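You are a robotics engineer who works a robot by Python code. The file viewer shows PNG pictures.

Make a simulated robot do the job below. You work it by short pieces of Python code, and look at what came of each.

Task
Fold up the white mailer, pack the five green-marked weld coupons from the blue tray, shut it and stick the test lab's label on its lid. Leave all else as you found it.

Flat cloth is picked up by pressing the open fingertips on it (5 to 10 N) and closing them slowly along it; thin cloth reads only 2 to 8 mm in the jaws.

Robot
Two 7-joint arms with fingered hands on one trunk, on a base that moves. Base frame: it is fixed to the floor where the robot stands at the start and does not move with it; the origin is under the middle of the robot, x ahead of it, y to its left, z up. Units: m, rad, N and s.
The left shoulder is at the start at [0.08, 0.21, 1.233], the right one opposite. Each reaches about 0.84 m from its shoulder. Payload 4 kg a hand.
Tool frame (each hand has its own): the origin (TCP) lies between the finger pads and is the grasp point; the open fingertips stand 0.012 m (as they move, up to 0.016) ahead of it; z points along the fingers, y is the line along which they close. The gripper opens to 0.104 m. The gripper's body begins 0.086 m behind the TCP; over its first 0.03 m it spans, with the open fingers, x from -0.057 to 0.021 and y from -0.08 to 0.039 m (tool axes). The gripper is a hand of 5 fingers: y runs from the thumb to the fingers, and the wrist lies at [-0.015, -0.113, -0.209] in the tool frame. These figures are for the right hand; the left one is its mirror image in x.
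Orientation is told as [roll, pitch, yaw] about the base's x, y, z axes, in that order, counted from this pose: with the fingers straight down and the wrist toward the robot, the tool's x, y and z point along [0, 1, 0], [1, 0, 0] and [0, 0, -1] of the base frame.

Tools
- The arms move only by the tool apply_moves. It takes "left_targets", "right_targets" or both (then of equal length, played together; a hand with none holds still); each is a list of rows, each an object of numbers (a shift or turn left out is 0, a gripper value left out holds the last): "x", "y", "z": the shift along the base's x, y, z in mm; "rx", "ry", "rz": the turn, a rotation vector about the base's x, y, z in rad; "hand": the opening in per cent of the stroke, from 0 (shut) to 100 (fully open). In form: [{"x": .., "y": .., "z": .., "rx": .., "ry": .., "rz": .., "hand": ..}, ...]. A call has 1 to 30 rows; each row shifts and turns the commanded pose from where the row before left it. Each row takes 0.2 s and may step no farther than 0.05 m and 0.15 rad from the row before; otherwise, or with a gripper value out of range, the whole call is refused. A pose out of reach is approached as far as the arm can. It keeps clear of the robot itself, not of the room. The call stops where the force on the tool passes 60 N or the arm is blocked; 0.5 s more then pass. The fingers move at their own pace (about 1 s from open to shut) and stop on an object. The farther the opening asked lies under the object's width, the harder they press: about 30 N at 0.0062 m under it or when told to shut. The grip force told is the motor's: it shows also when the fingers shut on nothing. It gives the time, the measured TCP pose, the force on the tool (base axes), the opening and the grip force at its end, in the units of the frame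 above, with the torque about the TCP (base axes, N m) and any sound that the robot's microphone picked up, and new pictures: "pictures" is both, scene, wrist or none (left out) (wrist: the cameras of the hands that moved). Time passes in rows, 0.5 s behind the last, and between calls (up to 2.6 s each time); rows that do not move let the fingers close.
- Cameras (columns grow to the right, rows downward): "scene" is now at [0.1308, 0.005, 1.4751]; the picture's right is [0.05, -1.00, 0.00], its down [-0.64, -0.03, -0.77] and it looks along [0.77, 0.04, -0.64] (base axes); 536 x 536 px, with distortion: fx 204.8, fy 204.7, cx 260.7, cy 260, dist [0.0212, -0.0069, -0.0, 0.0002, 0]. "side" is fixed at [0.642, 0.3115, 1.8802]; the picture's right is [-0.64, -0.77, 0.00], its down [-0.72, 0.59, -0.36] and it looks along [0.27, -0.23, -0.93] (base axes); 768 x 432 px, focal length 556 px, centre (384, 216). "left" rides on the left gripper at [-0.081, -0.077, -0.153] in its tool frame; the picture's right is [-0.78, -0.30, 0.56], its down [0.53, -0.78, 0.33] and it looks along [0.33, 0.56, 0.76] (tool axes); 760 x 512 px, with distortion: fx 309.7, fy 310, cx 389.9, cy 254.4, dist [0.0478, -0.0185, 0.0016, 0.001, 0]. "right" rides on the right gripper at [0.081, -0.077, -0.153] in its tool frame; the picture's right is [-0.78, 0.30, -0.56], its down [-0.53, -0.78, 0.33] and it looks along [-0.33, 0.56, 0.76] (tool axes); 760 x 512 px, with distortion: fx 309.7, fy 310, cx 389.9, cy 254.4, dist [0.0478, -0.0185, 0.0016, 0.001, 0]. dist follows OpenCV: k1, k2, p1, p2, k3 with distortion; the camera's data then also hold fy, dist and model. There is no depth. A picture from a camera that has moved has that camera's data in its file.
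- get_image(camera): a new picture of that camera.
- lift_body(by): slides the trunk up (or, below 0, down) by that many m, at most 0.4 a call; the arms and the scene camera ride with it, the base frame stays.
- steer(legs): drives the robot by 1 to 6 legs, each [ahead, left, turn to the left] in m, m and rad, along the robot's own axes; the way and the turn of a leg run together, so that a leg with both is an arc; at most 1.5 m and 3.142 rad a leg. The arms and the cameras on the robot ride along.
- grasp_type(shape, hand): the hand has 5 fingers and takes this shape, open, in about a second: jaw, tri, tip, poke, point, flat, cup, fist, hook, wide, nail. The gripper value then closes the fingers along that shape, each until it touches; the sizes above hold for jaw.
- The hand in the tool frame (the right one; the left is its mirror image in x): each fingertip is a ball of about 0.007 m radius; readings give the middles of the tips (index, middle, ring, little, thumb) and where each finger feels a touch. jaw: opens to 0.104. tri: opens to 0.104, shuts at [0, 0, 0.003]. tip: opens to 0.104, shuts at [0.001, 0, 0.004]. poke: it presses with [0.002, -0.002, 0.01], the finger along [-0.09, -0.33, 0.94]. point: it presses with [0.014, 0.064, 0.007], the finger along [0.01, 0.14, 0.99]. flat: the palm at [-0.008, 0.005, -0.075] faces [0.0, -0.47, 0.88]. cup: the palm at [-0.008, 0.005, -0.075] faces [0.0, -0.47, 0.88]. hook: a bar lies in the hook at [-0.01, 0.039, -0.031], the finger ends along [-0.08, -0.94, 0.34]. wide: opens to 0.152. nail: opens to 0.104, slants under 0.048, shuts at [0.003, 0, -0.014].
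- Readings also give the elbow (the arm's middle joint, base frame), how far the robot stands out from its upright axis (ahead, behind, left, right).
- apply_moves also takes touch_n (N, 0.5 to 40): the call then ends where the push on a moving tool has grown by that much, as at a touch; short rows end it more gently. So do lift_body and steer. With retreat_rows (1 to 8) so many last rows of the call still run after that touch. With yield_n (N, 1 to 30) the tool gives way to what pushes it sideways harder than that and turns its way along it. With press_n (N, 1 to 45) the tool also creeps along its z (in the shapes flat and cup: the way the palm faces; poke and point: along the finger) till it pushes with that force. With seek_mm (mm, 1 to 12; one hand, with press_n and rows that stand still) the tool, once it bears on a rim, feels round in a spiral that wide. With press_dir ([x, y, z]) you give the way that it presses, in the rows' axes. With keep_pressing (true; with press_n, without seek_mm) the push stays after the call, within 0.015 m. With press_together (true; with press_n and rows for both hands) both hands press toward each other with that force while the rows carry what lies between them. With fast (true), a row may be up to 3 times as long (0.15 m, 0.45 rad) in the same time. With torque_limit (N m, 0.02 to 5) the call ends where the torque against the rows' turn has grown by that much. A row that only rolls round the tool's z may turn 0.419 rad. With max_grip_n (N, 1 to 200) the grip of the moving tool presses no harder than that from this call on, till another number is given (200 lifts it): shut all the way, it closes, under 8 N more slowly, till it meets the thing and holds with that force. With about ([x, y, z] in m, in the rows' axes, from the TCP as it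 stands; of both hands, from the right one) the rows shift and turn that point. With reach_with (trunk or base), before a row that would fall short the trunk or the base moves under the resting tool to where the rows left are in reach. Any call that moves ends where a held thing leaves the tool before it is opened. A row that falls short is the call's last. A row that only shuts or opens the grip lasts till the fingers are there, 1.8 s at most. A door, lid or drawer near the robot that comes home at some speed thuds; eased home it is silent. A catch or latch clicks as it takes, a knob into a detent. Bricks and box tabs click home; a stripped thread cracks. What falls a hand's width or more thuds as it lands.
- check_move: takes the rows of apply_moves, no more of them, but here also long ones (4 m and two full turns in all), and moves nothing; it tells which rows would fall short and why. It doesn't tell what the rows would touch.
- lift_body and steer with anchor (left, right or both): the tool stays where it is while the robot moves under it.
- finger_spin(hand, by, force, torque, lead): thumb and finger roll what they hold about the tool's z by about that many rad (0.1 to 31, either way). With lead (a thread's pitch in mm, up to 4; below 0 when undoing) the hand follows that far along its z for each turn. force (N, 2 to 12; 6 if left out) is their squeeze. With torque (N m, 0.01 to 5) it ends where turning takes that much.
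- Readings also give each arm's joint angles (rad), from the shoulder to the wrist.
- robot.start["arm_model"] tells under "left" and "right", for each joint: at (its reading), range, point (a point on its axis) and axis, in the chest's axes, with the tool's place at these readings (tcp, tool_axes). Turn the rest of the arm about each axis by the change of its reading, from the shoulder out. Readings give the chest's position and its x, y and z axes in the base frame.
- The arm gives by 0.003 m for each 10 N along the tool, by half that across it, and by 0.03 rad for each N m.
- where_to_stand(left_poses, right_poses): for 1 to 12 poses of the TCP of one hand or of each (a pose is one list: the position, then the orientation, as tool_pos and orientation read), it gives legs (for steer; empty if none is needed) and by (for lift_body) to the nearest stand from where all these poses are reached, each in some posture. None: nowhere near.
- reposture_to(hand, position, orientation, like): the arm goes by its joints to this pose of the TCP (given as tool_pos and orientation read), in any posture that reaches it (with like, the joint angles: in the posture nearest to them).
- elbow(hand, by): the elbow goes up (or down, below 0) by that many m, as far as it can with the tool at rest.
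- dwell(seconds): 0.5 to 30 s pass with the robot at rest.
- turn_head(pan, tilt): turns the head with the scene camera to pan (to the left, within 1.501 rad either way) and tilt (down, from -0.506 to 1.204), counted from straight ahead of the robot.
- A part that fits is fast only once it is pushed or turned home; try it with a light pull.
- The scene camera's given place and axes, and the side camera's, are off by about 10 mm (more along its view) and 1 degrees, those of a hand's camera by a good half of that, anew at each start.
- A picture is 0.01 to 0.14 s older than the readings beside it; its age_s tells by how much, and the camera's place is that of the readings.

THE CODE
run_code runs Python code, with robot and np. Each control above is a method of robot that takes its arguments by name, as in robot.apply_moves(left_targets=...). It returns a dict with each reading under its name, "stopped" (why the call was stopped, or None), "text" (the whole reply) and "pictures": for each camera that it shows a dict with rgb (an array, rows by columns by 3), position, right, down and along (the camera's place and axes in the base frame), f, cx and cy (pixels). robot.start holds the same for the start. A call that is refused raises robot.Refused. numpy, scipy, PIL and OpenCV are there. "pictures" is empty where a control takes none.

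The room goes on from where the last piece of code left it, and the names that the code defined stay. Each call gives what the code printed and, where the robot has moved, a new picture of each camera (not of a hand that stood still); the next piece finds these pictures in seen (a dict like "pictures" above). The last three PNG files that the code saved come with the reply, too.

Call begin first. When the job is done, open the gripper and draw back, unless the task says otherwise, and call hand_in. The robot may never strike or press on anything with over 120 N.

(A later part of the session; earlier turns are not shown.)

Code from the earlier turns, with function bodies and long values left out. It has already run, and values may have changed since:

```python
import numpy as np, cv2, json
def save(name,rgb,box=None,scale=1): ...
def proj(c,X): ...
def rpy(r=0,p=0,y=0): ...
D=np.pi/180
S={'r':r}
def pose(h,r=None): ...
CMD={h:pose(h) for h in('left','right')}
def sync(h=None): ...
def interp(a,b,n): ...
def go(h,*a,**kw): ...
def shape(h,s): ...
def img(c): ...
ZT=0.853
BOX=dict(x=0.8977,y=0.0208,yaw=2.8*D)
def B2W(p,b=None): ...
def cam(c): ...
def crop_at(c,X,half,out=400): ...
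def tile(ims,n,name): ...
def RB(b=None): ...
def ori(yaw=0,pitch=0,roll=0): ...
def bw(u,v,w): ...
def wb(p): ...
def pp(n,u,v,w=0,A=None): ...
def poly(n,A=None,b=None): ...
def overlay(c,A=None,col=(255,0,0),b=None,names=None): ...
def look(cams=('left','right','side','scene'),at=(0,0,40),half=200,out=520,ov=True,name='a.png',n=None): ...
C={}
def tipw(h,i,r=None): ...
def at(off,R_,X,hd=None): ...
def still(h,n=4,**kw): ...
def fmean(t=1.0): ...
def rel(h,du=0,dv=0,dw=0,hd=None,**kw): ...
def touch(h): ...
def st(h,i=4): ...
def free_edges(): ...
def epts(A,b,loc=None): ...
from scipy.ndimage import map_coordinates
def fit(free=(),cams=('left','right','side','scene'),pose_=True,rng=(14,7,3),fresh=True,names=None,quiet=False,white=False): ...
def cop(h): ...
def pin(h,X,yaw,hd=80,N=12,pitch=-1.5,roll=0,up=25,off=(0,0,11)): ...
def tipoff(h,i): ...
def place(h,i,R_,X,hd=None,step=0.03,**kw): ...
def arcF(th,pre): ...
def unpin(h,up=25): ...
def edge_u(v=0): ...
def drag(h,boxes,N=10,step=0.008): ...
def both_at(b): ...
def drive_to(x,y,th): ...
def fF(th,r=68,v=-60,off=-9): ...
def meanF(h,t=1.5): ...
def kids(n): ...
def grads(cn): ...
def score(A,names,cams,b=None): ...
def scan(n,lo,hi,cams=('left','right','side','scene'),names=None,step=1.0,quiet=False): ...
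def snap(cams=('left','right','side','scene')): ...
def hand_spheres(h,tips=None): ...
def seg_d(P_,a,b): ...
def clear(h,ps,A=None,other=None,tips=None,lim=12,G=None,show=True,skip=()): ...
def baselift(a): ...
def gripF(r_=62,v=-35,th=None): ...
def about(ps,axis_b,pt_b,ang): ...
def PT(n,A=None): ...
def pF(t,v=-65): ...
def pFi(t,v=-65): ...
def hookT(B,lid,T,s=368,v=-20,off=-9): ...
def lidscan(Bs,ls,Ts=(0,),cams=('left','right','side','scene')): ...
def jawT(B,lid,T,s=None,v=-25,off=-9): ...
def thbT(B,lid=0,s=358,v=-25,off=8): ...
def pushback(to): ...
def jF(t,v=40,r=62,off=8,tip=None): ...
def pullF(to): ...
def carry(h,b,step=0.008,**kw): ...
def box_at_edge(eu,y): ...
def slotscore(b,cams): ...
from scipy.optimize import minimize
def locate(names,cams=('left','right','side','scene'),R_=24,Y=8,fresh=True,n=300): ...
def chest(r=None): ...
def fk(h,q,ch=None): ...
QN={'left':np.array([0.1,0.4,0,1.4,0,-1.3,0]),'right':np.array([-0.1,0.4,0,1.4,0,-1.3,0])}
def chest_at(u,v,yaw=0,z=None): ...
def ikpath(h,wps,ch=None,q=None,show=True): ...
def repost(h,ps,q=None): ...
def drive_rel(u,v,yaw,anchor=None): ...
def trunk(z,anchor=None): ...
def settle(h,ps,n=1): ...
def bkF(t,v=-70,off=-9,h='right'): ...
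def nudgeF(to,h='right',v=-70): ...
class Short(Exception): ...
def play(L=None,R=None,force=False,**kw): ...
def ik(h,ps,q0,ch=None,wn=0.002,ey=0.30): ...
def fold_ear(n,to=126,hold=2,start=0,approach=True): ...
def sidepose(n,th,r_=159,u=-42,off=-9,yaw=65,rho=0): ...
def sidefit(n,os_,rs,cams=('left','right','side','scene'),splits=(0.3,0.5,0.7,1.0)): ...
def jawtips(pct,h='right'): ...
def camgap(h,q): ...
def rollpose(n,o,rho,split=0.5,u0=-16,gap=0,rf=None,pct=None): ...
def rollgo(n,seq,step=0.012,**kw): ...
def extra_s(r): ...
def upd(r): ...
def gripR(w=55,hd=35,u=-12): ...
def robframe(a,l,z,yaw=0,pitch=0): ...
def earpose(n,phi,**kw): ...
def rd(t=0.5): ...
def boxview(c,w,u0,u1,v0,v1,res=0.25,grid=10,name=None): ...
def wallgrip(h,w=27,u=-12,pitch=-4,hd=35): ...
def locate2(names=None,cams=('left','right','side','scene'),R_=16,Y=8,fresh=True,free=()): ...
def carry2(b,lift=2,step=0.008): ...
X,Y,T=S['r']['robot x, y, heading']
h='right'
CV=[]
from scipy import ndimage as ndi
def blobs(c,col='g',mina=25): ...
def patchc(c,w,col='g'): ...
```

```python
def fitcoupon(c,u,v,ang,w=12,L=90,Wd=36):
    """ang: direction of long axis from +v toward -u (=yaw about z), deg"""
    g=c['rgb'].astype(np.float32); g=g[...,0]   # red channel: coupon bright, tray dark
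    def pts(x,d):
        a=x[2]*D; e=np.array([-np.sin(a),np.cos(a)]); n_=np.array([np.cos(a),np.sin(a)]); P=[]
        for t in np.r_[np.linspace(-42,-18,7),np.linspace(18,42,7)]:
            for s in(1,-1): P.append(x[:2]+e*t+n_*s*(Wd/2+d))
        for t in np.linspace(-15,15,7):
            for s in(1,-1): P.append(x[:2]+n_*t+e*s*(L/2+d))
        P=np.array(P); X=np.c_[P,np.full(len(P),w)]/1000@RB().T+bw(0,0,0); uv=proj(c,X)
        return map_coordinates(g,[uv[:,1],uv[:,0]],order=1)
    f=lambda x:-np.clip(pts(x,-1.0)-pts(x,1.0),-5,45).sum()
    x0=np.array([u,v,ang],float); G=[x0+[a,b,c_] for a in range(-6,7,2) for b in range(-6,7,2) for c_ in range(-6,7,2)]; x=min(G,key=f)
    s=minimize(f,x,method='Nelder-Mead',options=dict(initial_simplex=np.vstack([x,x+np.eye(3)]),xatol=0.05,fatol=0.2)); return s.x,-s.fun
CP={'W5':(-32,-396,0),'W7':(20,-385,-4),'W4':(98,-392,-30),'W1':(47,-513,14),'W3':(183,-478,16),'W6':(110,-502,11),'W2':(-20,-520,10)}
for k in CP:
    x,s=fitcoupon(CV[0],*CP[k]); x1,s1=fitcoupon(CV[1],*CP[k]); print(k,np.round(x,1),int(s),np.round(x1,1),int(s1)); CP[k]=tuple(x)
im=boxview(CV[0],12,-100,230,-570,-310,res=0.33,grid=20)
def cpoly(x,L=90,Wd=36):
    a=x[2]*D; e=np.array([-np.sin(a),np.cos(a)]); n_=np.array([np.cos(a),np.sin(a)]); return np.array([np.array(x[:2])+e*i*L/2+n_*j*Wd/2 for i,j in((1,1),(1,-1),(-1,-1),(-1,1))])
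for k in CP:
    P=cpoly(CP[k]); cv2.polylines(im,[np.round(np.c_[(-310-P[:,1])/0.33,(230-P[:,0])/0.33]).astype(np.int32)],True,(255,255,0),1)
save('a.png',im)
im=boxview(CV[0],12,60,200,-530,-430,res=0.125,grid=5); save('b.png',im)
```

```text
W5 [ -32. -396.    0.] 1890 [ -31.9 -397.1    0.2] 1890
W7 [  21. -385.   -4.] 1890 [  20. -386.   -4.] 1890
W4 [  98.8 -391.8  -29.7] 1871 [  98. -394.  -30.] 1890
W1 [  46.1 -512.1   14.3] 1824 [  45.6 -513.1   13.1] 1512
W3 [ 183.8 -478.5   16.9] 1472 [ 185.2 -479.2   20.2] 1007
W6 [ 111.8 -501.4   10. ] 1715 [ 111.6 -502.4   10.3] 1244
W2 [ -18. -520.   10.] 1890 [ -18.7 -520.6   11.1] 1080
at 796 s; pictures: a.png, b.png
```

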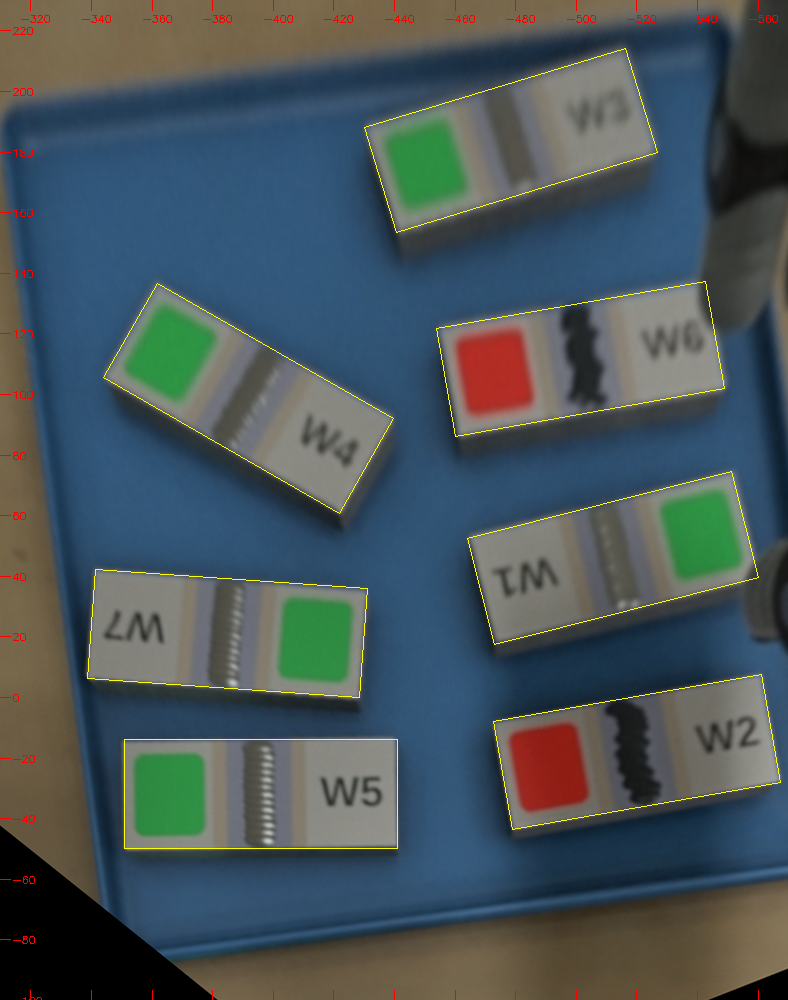

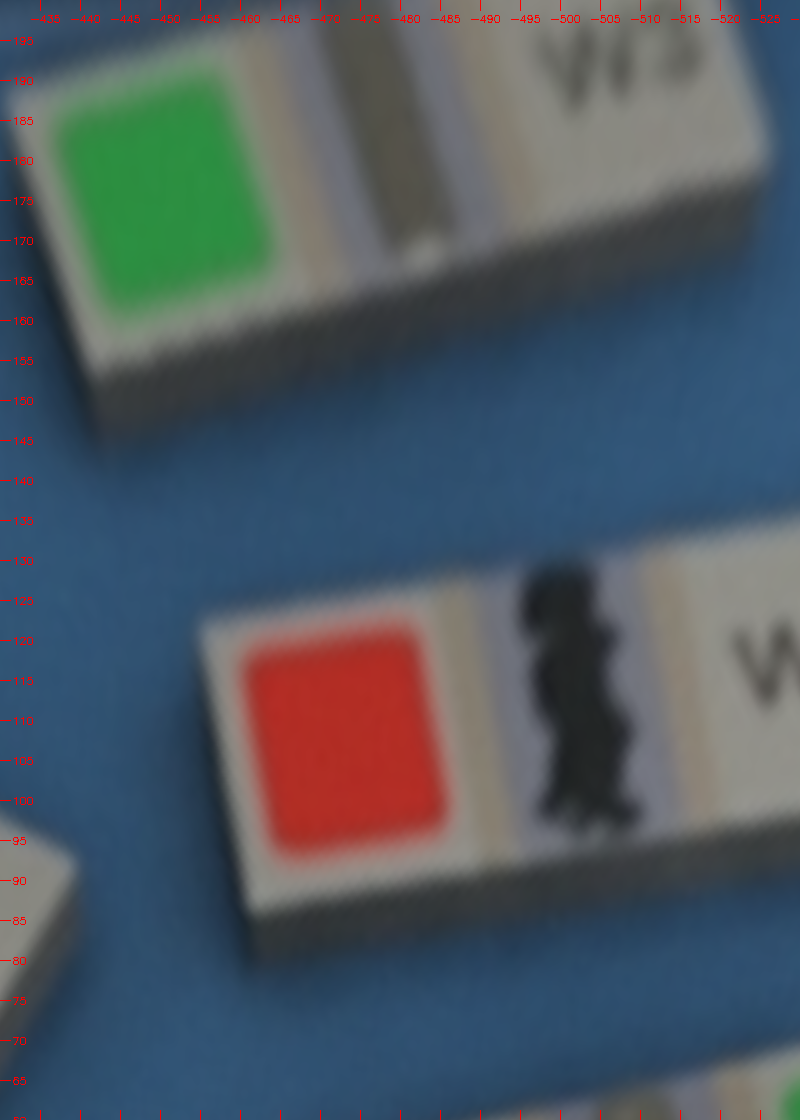

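```python
h='right'
CPW={k:(bw(x[0],x[1],12),BOX['yaw']+x[2]*D) for k,x in CP.items()}
rel(h,0,0,40,quiet=True); shape(h,'tri'); sync(h)
TT={}
for pc in (34,42,50):
    rel(h,0,0,0,hd=pc,quiet=True); still(h,4,quiet=True); TT[pc]=np.array(S['r']['right_fingertips']); print(pc,S['r']['right_width'],np.round(TT[pc]*1000,1).tolist())
q0=np.array(S['r']['right_joint angles'])
for k in ('W4','W7','W5','W1','W3'):
    x=CP[k]; ps=at((0,0,4),ori(x[2],0),(x[0],x[1],11)); q,e=ik(h,ps,q0); print(k,np.round(q,2),round(e,4),camgap(h,q))
for v in (55,45,0,-45,-55):
    ps=at((0,0,4),ori(90,0),(5,v,7)); q,e=ik(h,ps,np.array([0.53,0.84,-1.12,1.44,1.26,-1.39,-0.87])); print(v,np.round(q,2),round(e,4),camgap(h,q),end=' '); clear(h,ps,tips=TT[42],skip=('idxT','midT','thbT'))
```

```text
34 0.0365 [[8.9, 24.5, 3.5], [-8.9, 25.2, 4.1], [-24.8, -7.0, -56.5], [-36.8, -8.3, -62.3], [-0.3, -26.5, 3.1]]
42 0.043 [[8.7, 27.6, 3.9], [-8.7, 28.9, 4.4], [-24.8, -7.0, -56.5], [-36.8, -8.3, -62.3], [0.2, -28.3, 3.2]]
50 0.0503 [[8.8, 32.0, 3.8], [-9.1, 32.8, 4.0], [-24.8, -7.0, -56.5], [-36.8, -8.3, -62.3], [-0.3, -33.2, 3.2]]
W4 [ 0.56  0.51 -0.78  1.37 -0.08 -1.26  0.77] 0.0 117
W7 [ 1.12  0.3  -1.14  1.69  0.19 -1.17  0.15] 0.0 117
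W5 [ 0.11  0.    0.18  1.84  0.18 -1.22 -0.29] 0.0 117
W1 [ 0.76  0.46 -0.27  1.32  0.56 -1.29 -0.76] 0.0 107
W3 [ 0.41  0.86 -0.09  0.69  0.5  -1.04 -0.77] 0.0 114
55 [-0.18  1.09 -1.41  0.76  1.6  -0.84 -0.85] 0.0003 116 R clear: mid-iL:-6 mid-eBL:-2 wrist-lid:0 wrist-T:1 idx-iL:2 mid-oL:3 idx-eFL:5 mid-sL:5 idx-sL:8 idx-eBL:9 ring-sL:10 ring-iL:10 mid-base:11 mid-eFL:11 idx-oL:11 idx-base:12
45 [-0.14  1.08 -1.42  0.8   1.6  -0.84 -0.85] 0.0003 116 R clear: wrist-lid:0 wrist-T:1 mid-iL:4 mid-eBL:8 mid-base:11 idx-base:12
0 [ 0.03  1.06 -1.46  0.94  1.57 -0.87 -0.85] 0.0001 116 R clear: wrist-wR:0 wrist-lid:1 wrist-T:2 mid-base:11 idx-base:12
-45 [ 0.18  0.99 -1.41  1.05  1.48 -0.95 -0.88] 0.0 115 R clear: wrist-wR:2 thb-iR:7 mid-base:11 idx-base:12
-55 [ 0.2   0.96 -1.37  1.07  1.44 -0.98 -0.9 ] 0.0 114 R clear: thb-iR:-3 thb-eBR:3 wrist-wR:3 thb-sR:4 thb-eFR:5 thb-oR:6 mid-base:11 idx-base:12
at 804 s; pictures: scene, right, side
```

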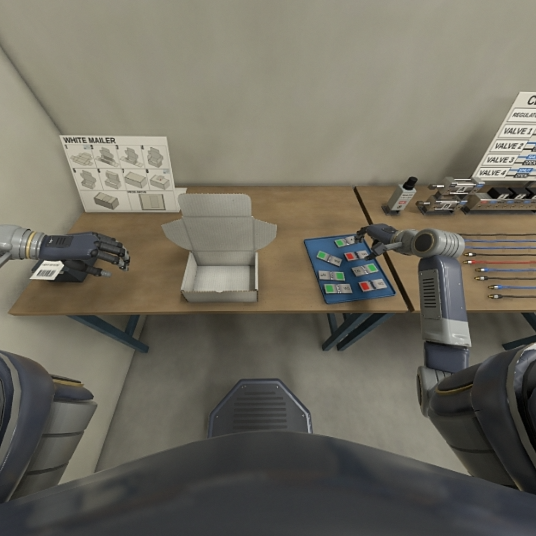

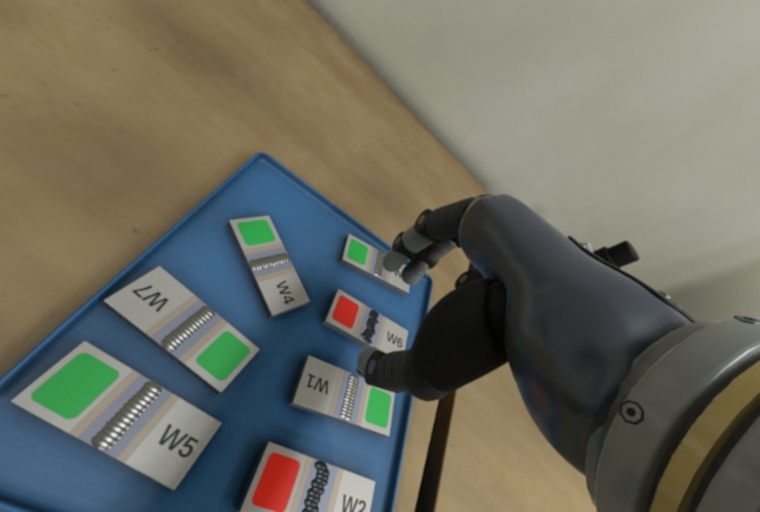

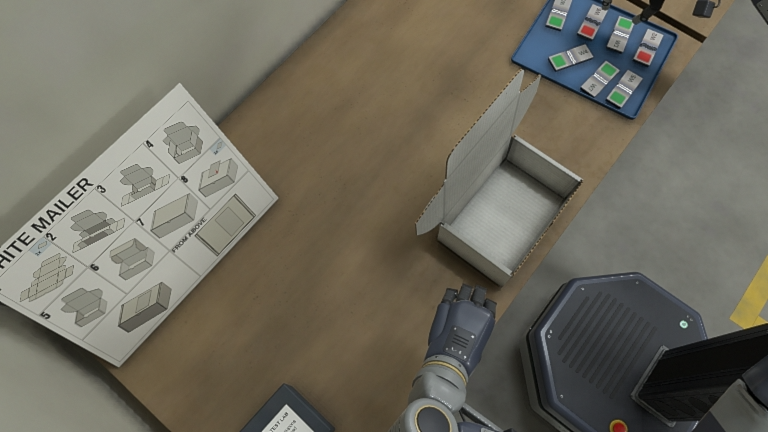

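```python
def cpose(x,w,dn=0,pitch=-0.7,hd=None):
    a=x[2]*D; return at((0,0,3.7),ori(x[2],pitch),(x[0]+dn*np.cos(a),x[1]+dn*np.sin(a),w),hd)
def hover(k,hd=47,w=35,dn=0):
    h='right'; sync(h)
    go(h,cpose(CP[k],70,dn,hd=hd),quiet=True); settle(h,cpose(CP[k],w,dn,hd=hd)); still(h,2,quiet=True)
    c=cam('right'); x,s=fitcoupon(c,*CP[k]); print(k,np.round(CP[k],1),'->',np.round(x,1),int(s),S['r']['right_joint angles'],np.round(wb(pose(h)[0])-wb(CMD[h][0]),1))
    im=c['rgb'].copy(); P=cpoly(CP[k]); uv=proj(c,np.c_[P,np.full(4,12)]/1000@RB().T+bw(0,0,0)); cv2.polylines(im,[np.round(uv*16).astype(np.int32)],True,(255,255,0),1,cv2.LINE_AA,4)
    for i in (0,1,4):
        p=tipw(h,i); p[2]=ZT+0.011; uv=proj(c,p[None])[0]; cv2.circle(im,(int(uv[0]),int(uv[1])),3,(255,0,0),-1)
    save('a.png',im,box=(200,130,600,480),scale=2)
    return x
x=hover('W4',hd=50)
```

```text
W4 [  98.8 -391.8  -29.7] -> [  99.4 -391.9  -29.6] 1449 [0.642, 0.574, -0.915, 1.44, -0.023, -1.335, 0.827] [-0.5  1.2  1. ]
at 807 s; pictures: scene, right, side, a.png
```

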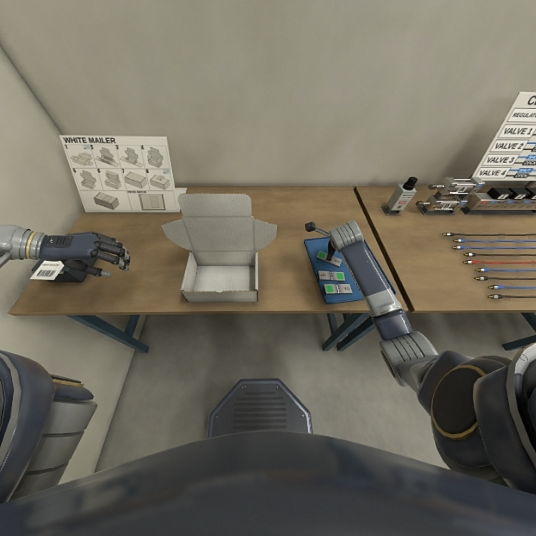

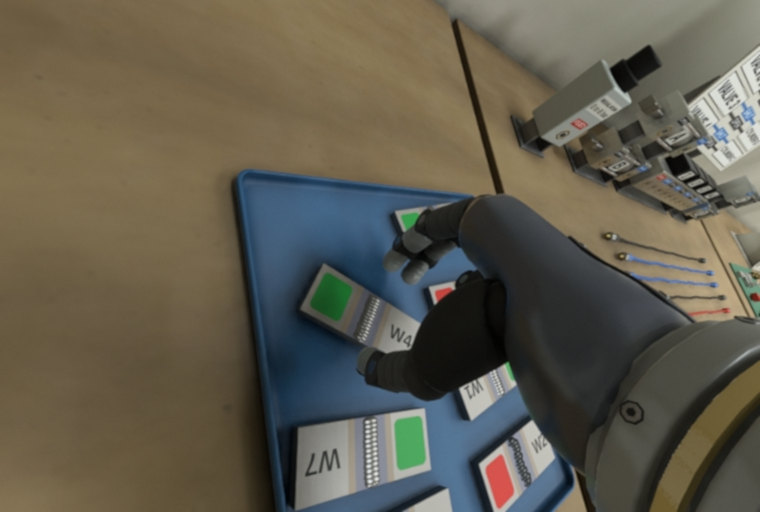

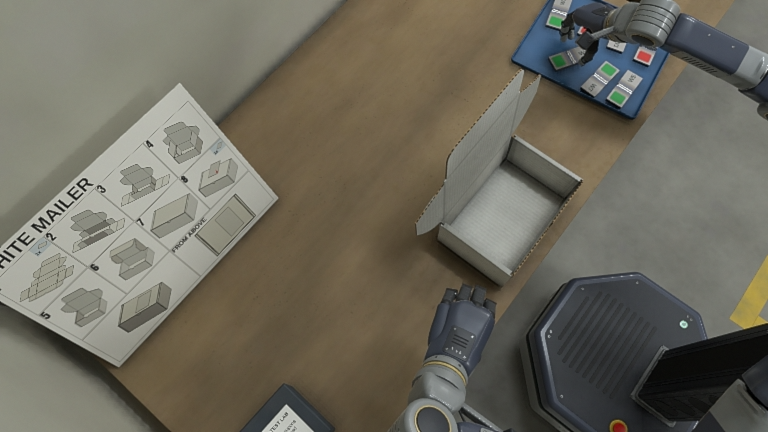

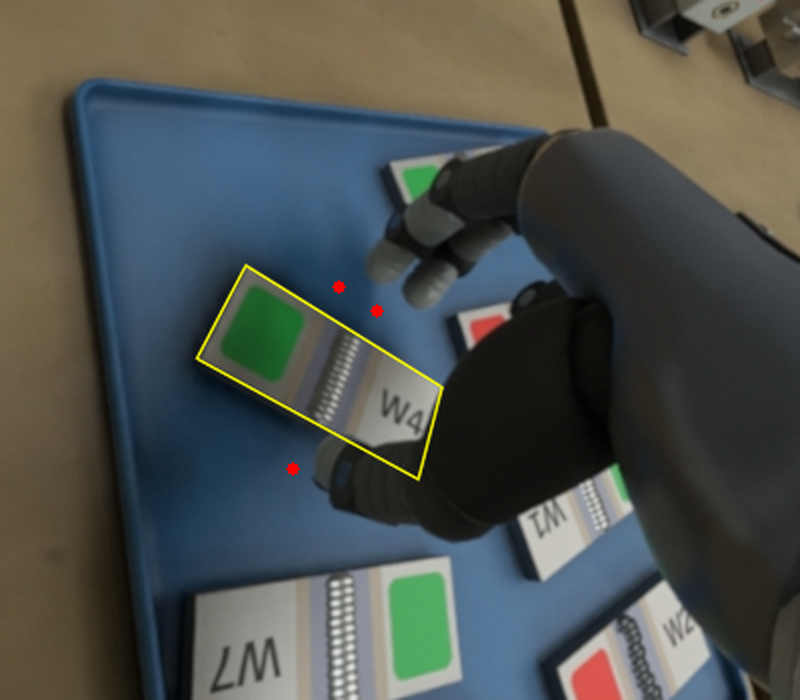

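```python
def grab(k,dn=0,N=16,lift=True):
    h='right'
    go(h,cpose(CP[k],22,dn),step=0.01,quiet=True)
    r=go(h,cpose(CP[k],5,dn),step=0.002,touch_n=2,quiet=True); print('touch',r['stopped'],[np.round(wb(tipw(h,i)),1).tolist() for i in (0,1,4)],r['right_contact_force'],[t is not None for t in (touch(h) or [])])
    r=go(h,[CMD[h][:2]]*3,press_n=2.5,quiet=True); print('press',[np.round(wb(tipw(h,i)),1).tolist() for i in (0,1,4)],r['right_contact_force'],[t is not None for t in (touch(h) or [])])
    if not lift: return
    r=go(h,[CMD[h][:2]+(0,)]*3,press_n=2.5,max_grip_n=N,quiet=True); extra_s(r); f=fmean(0.6); print('shut',[np.round(wb(tipw(h,i)),1).tolist() for i in (0,1,4)],f[h],S['r']['right_width'],S['r']['right_grasp_force'],touch(h))
    sync(h); r=rel(h,0,0,12,step=0.004,quiet=True); extra_s(r); f=fmean(0.6); print('lift',r['stopped'],np.round(wb(pose(h)[0]),1),f[h],S['r']['right_width'],S['r']['right_grasp_force'],S['r']['right_wrist_torque'])
    c=cam('right'); save('a.png',c['rgb'],box=(200,130,600,480),scale=2)
CP['W4']=tuple(x); grab('W4')
```

```text
touch stopped in row 9 (right hand): the force on the tool changed by as much as was asked; the commanded pose now lies on the row's line, as far along as the tool got [[131.5, -400.5, 10.0], [123.2, -416.3, 9.8], [69.7, -374.7, 10.1]] [0.8, -0.4, 1.4] [False, False, False, False, True]
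press [[131.3, -400.5, 9.9], [123.0, -416.4, 9.7], [69.4, -374.8, 10.0]] [-0.6, -0.5, 3.6] [False, False, False, False, True]
shut [[121.6, -394.0, 11.0], [112.5, -409.9, 9.4], [77.9, -379.2, 9.8]] [ 0.07 -0.63  2.2 ] 0.031 16.5 [[0.0092, 0.0161, 0.0028], [-0.0093, 0.0159, 0.0027], None, None, [0.0007, -0.0207, 0.0041]]
lift None [  99.4 -392.5   25.5] [ 0.55  0.7  -2.5 ] 0.0307 16.4 [-0.02, -0.02, -0.01]
at 815 s; pictures: scene, right, side, a.png
```

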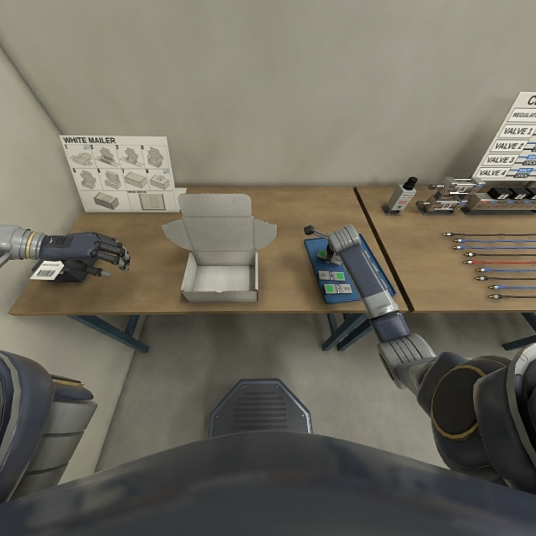

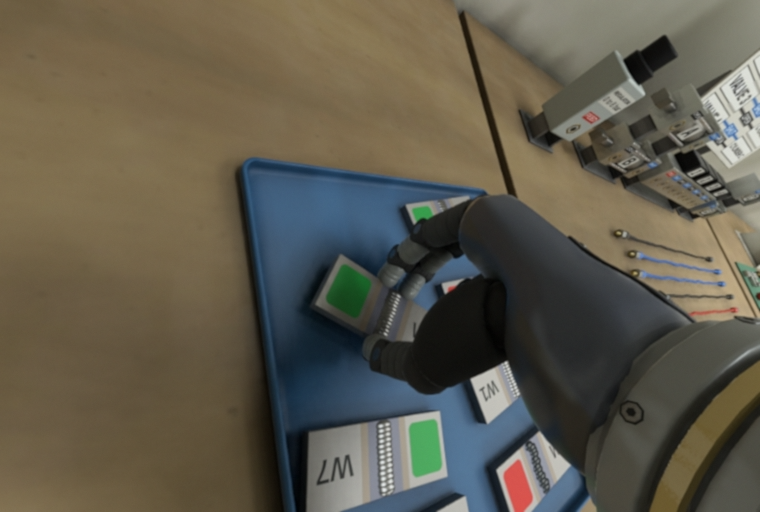

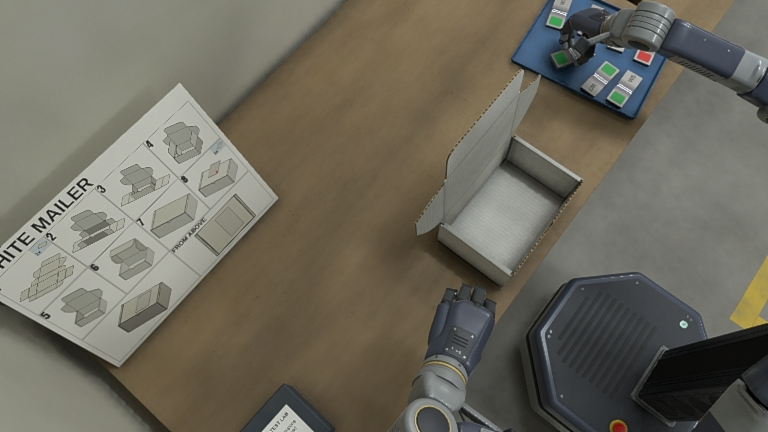

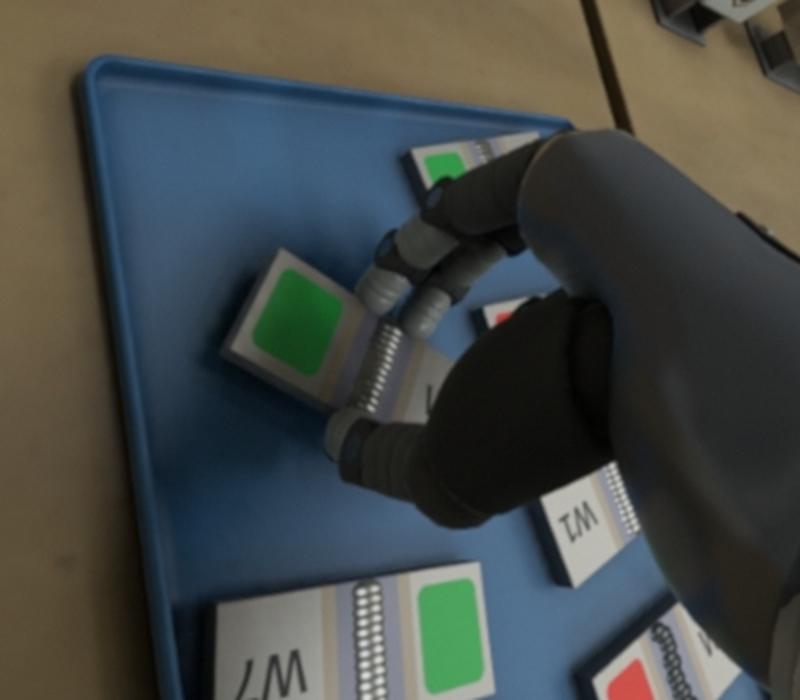

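```python
def topath(x0,dest):
    return [cpose(x0,60),cpose((x0[0]*0.5,x0[1]*0.9,x0[2]*0.5+12),110),cpose((-15,-290,50),125),cpose((-20,-150,70),125),cpose((dest[0]-5,dest[1],dest[2]),112)]
def chk(h,W,tips=None,skip=(),lim=12):
    q=np.array(S['r'][h+'_joint angles']); prev=CMD[h]
    for ps in W:
        for p2 in interp(prev,ps,3):
            q,e=ik(h,p2,q); res=clear(h,p2,tips=tips,skip=skip,lim=lim,show=False,other=pose('left' if h=='right' else 'right'))
            if res or e>0.002 or camgap(h,q)<50: print('  ',np.round(wb(p2[0])),round(e,4),camgap(h,q),res)
        prev=ps
    print('q end',np.round(q,2))
dest=(-3,27,84)
W=topath(CP['W4'],dest); chk(h,W+[cpose(dest,15)])
```

```text
[-3. 27. 19.] 0.0001 117 {('idxT', 'table'): 10, ('midT', 'table'): 9, ('thbT', 'table'): 10, ('idxT', 'base'): 8, ('midT', 'base'): 7, ('thbT', 'base'): 8}
q end [-0.01  1.06 -1.47  1.    1.45 -0.8  -0.61]
at 815 s; pictures: none, as the robot has not moved
```

```python
r=go(h,W,step=0.02,astep=0.07,quiet=True); extra_s(r); print(r['stopped'],r['right_width'],r['right_grasp_force'],r['right_joint angles'])
settle(h,cpose(dest,40)); print(fmean(0.6)[h],touch(h))
look(at=(0,0,40),half=170)
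```

```text
| stopped in row 7 (right hand): the held thing left the tool; the commanded pose is now the measured one
stopped in row 7 (right hand): the held thing left the tool; the commanded pose is now the measured one 0.0056 0.0 [0.703, 0.553, -0.901, 1.63, 0.08, -1.398, 0.586]
[-0.8   0.06  0.3 ] None
at 823 s; pictures: scene, right, side, a.png
```

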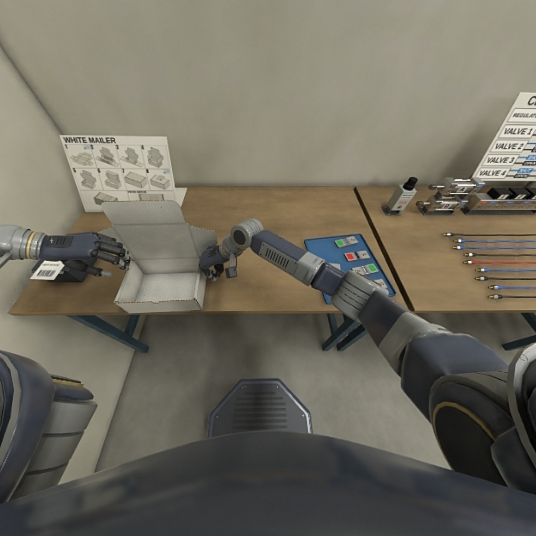

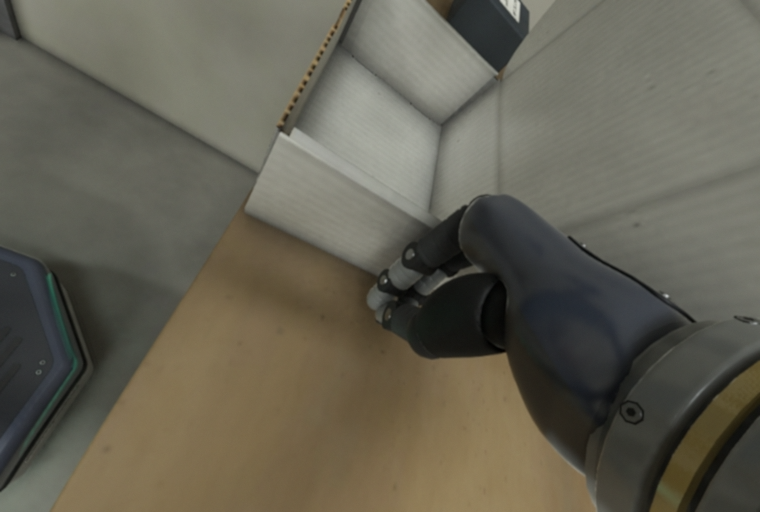

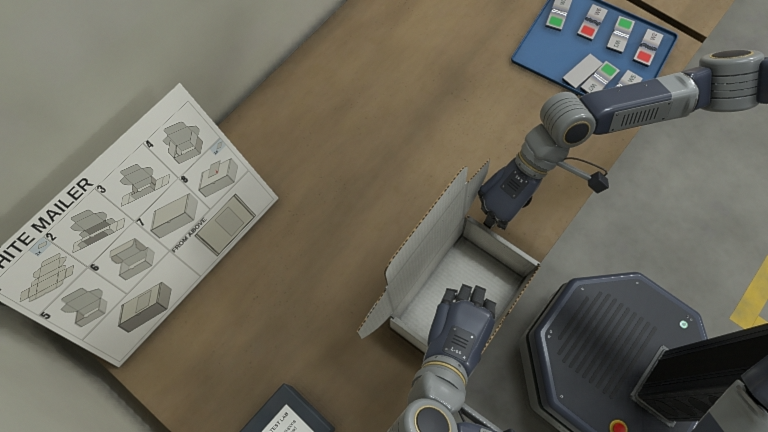

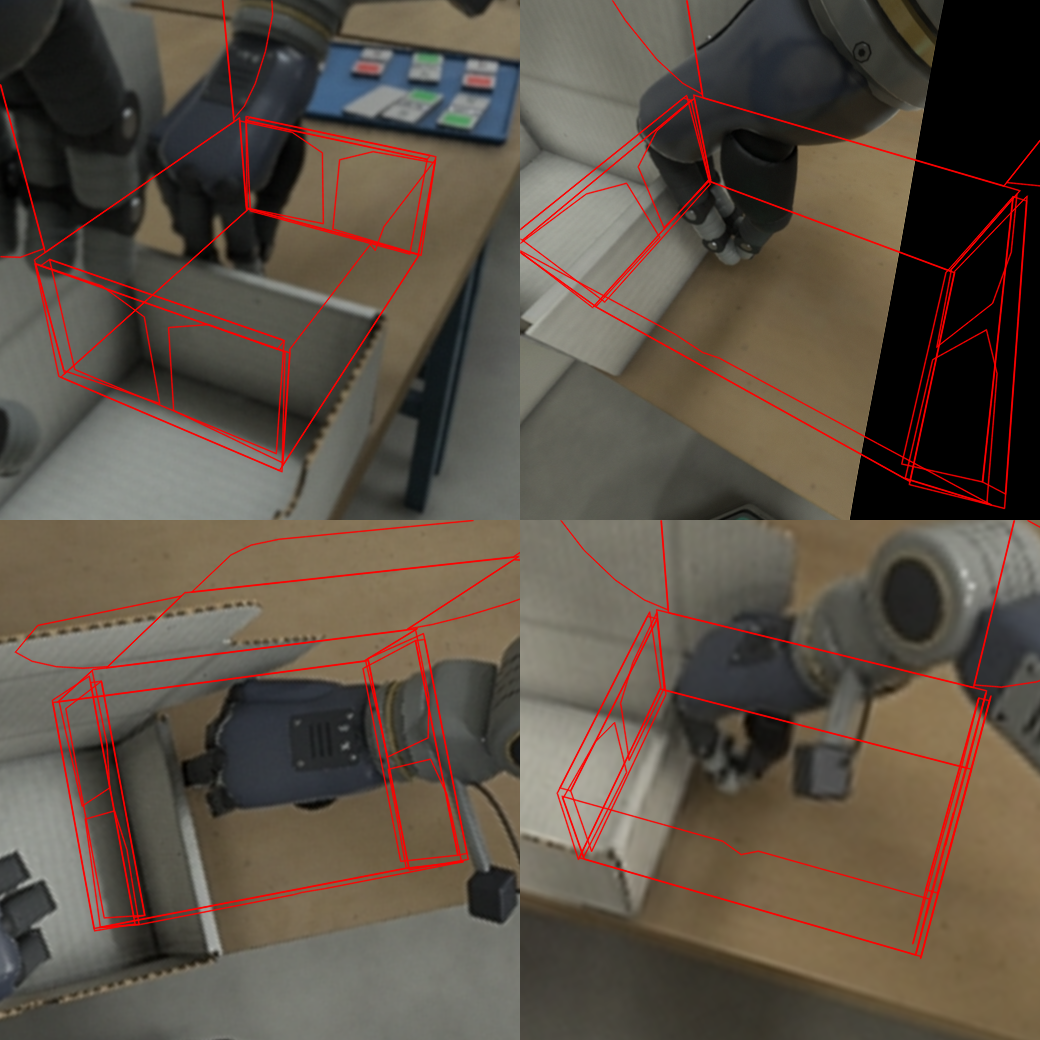

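```python
_play_chk=play
class Stopped(Exception): pass
def play(L=None,R=None,force=False,**kw):
    r=_play_chk(L=L,R=R,force=force,**kw)
    if r['stopped'] and not ('touch_n' in kw and 'changed by as much as was asked' in r['stopped']): raise Stopped(r['stopped'])
    return r
MISHAP=['W4 slipped and fell ~8 cm back into the tray, face down; hand then pushed the empty box ~19 cm along the bench']
sync(); rel('right',-15,-60,0,quiet=True); rel('right',-15,-40,90,quiet=True)
BOX0=dict(BOX)
c=bw(-20,185,0); BOX.update(x=c[0],y=c[1],yaw=BOX['yaw']-3*D)
locate2(R_=20,Y=6,free=('B','F','lid'),cams=('right','side','scene'))
look(at=(0,0,60),half=230)
print(np.round(wb(pose('left')[0])),edge_u(117),edge_u(-117))
```

```text
locate [728.9   80.06  13.21  85.75  89.32  -0.58] 319
[-38.  63. 192.] -71.48924339847794 -77.0907654804295
at 830 s; pictures: scene, right, side, a.png
```

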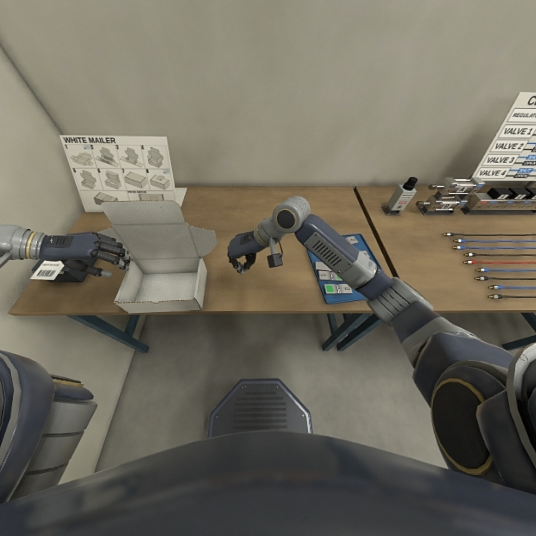

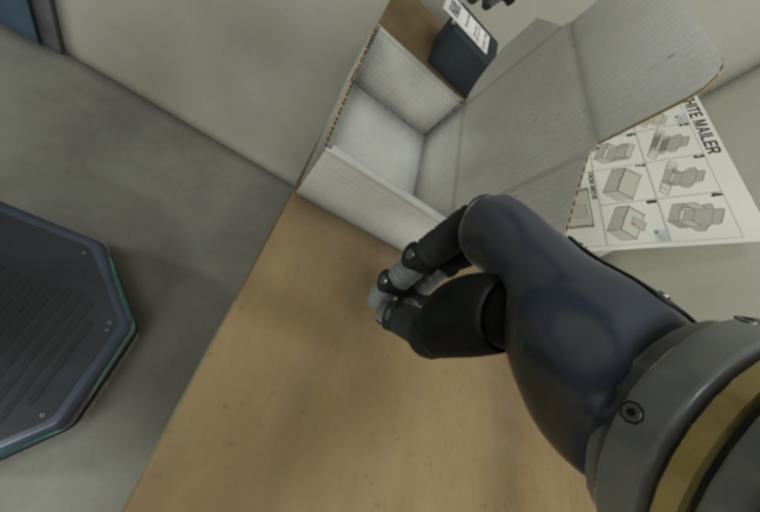

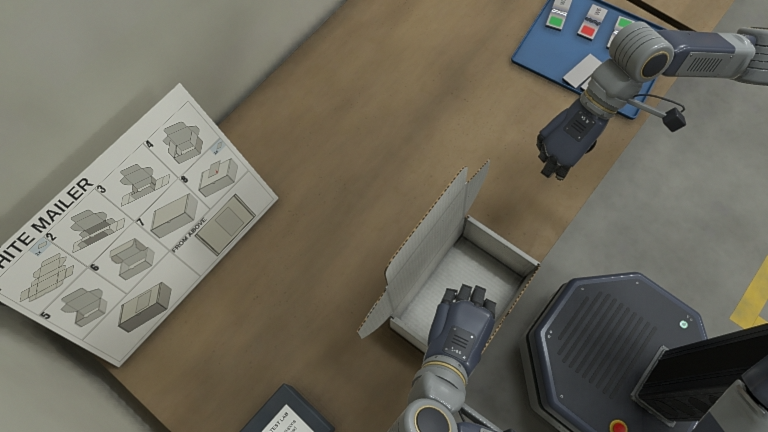

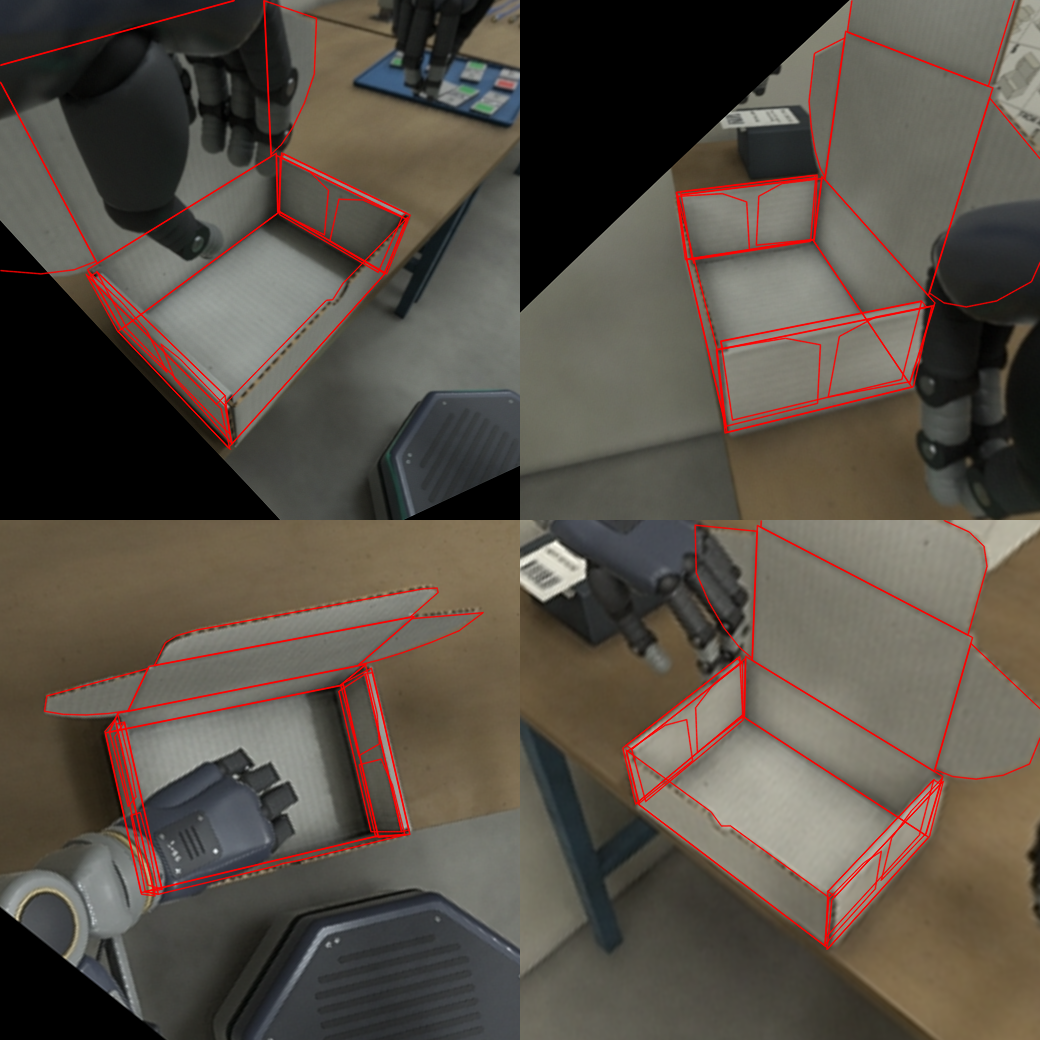

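```python
h='left'
go('right',(B2W(np.array([-0.05,-0.33,0.17]),BOX0),RB(BOX0)@rpy(0,-10*D,30*D),47),quiet=True)
W=[wallgrip(h,125),wallgrip(h,30)]; chk(h,W,tips=jawtips(35,h),lim=6)
go(h,wallgrip(h,125),quiet=True); settle(h,wallgrip(h,105)); go(h,wallgrip(h,30),step=0.015,quiet=True)
rel(h,0,0,0,hd=0,max_grip_n=15,quiet=True); still(h,3,quiet=True); rd()
locate2(R_=0,cams=('right','side','scene','left'))
rel(h,0,0,1,quiet=True)
carry(h,dict(BOX0),quiet=True); rd()
locate2(R_=0,cams=('right','side','scene','left'))
look(at=(0,0,60),half=230)
```

```text
[-29.  80. 171.] 0.0002 42 {}
   [-21.  96. 150.] 0.0002 44 {}
   [-12. 113. 129.] 0.0002 48 {}
q end [ 1.11  0.94 -0.94  0.83  1.36 -1.82 -1.95]
[-12.9 114.2  34.7] [-0.32  0.38  0.4 ] [ 0.54 -0.33  0.2 ] 0.0069 15.1
locate [740.33  85.9   20.59] 276
[-10.6 112.3  35.9] [-0.17  1.16 -0.2 ] [-0.6   0.53  0.2 ] 0.0056 15.3
locate [804.92 -93.65  13.33] 327
at 849 s; pictures: scene, right, left, side, a.png
```

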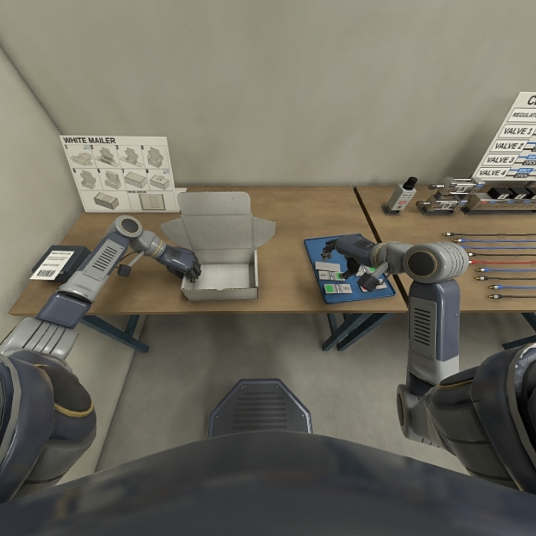

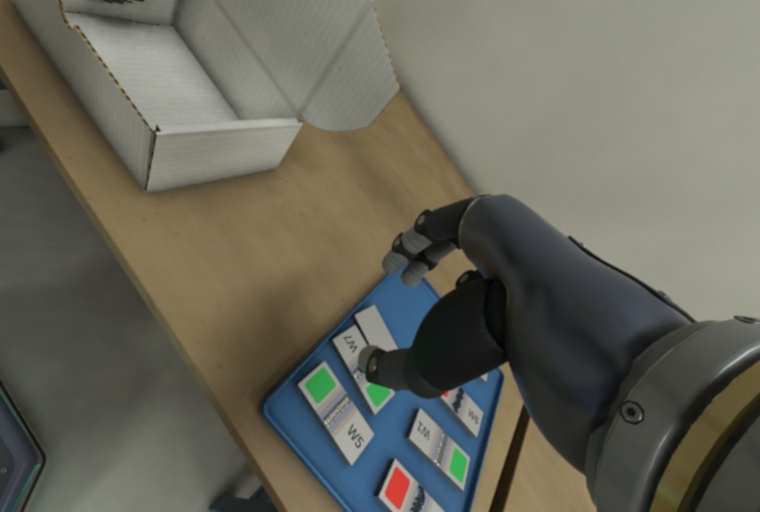

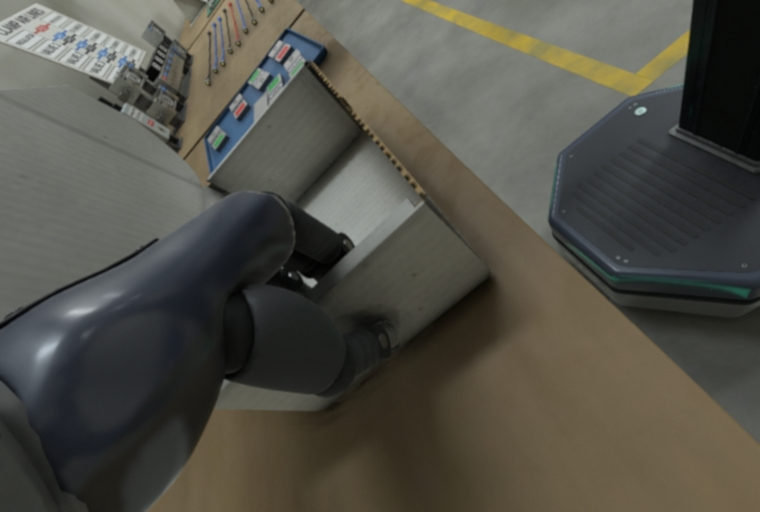

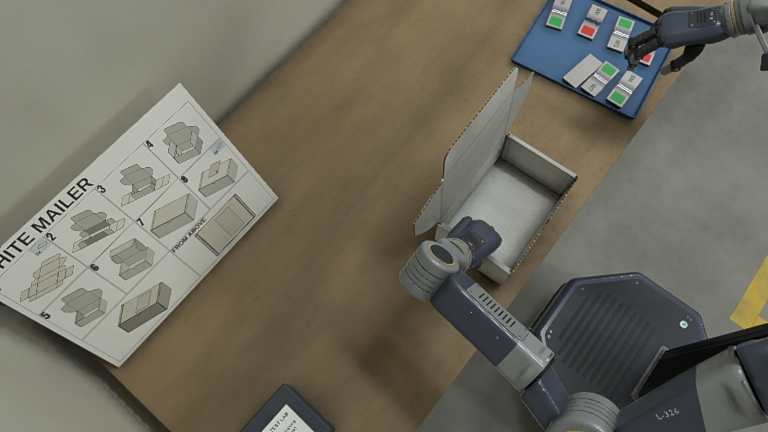

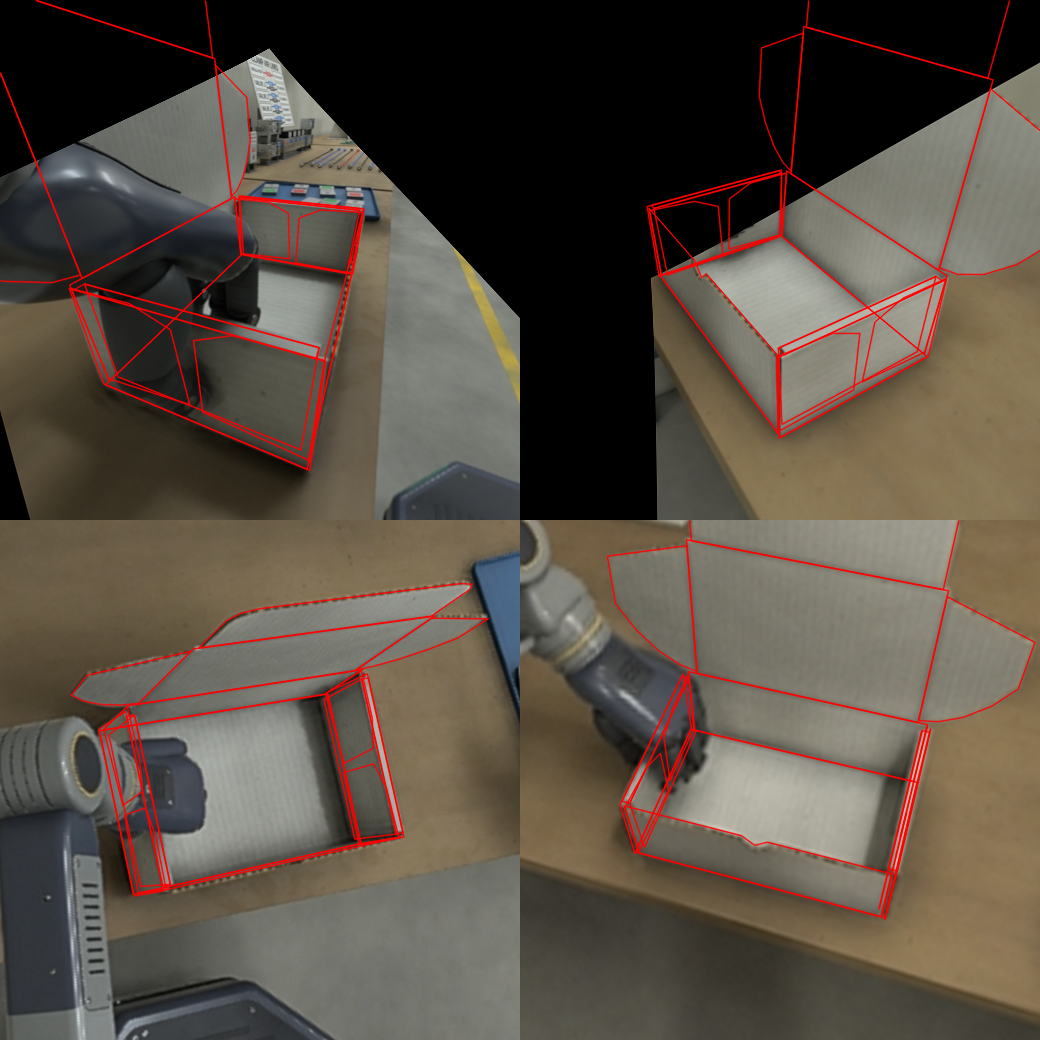

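```python
h='left'
rel(h,0,0,0,hd=35,quiet=True); still(h,3,quiet=True); rel(h,0,0,85,quiet=True)
go(h,at((0,0,0),ori(-70,-20),(-80,260,190)),quiet=True)
locate2(R_=0,cams=('right','side','scene','left'))
for k,(p,a) in CPW.items():
    x=wb(p); CP[k]=(x[0],x[1],(a-BOX['yaw'])/D)
h='right'
shape(h,'nail'); sync(h); rel(h,0,0,0,hd=45,quiet=True)
settle(h,at((0,0,0),ori(10,-15),(-10,-500,90))); still(h,2,quiet=True); CV=[cam('right')]
print(S['r']['right_width'],np.round(np.array(S['r']['right_fingertips'])*1000,1).tolist())
def showtray(c,name='a.png',keys=None):
    im=boxview(c,11.5,-110,220,-570,-310,res=0.33,grid=20)
    for k in keys or CP:
        P=cpoly(CP[k]); cv2.polylines(im,[np.round(np.c_[(-310-P[:,1])/0.33,(220-P[:,0])/0.33]).astype(np.int32)],True,(255,255,0),1)
    save(name,im)
showtray(CV[0]); save('b.png',CV[0]['rgb'],box=(0,100,450,500),scale=2.2)
```

```text
locate [804.55 -93.96  13.85] 363
0.0462 [[0.7, 29.9, -14.2], [-8.5, -3.9, -47.4], [-25.3, -7.0, -54.8], [-35.9, -7.5, -61.5], [1.1, -30.8, -13.7]]
at 860 s; pictures: scene, right, left, side, a.png, b.png
```

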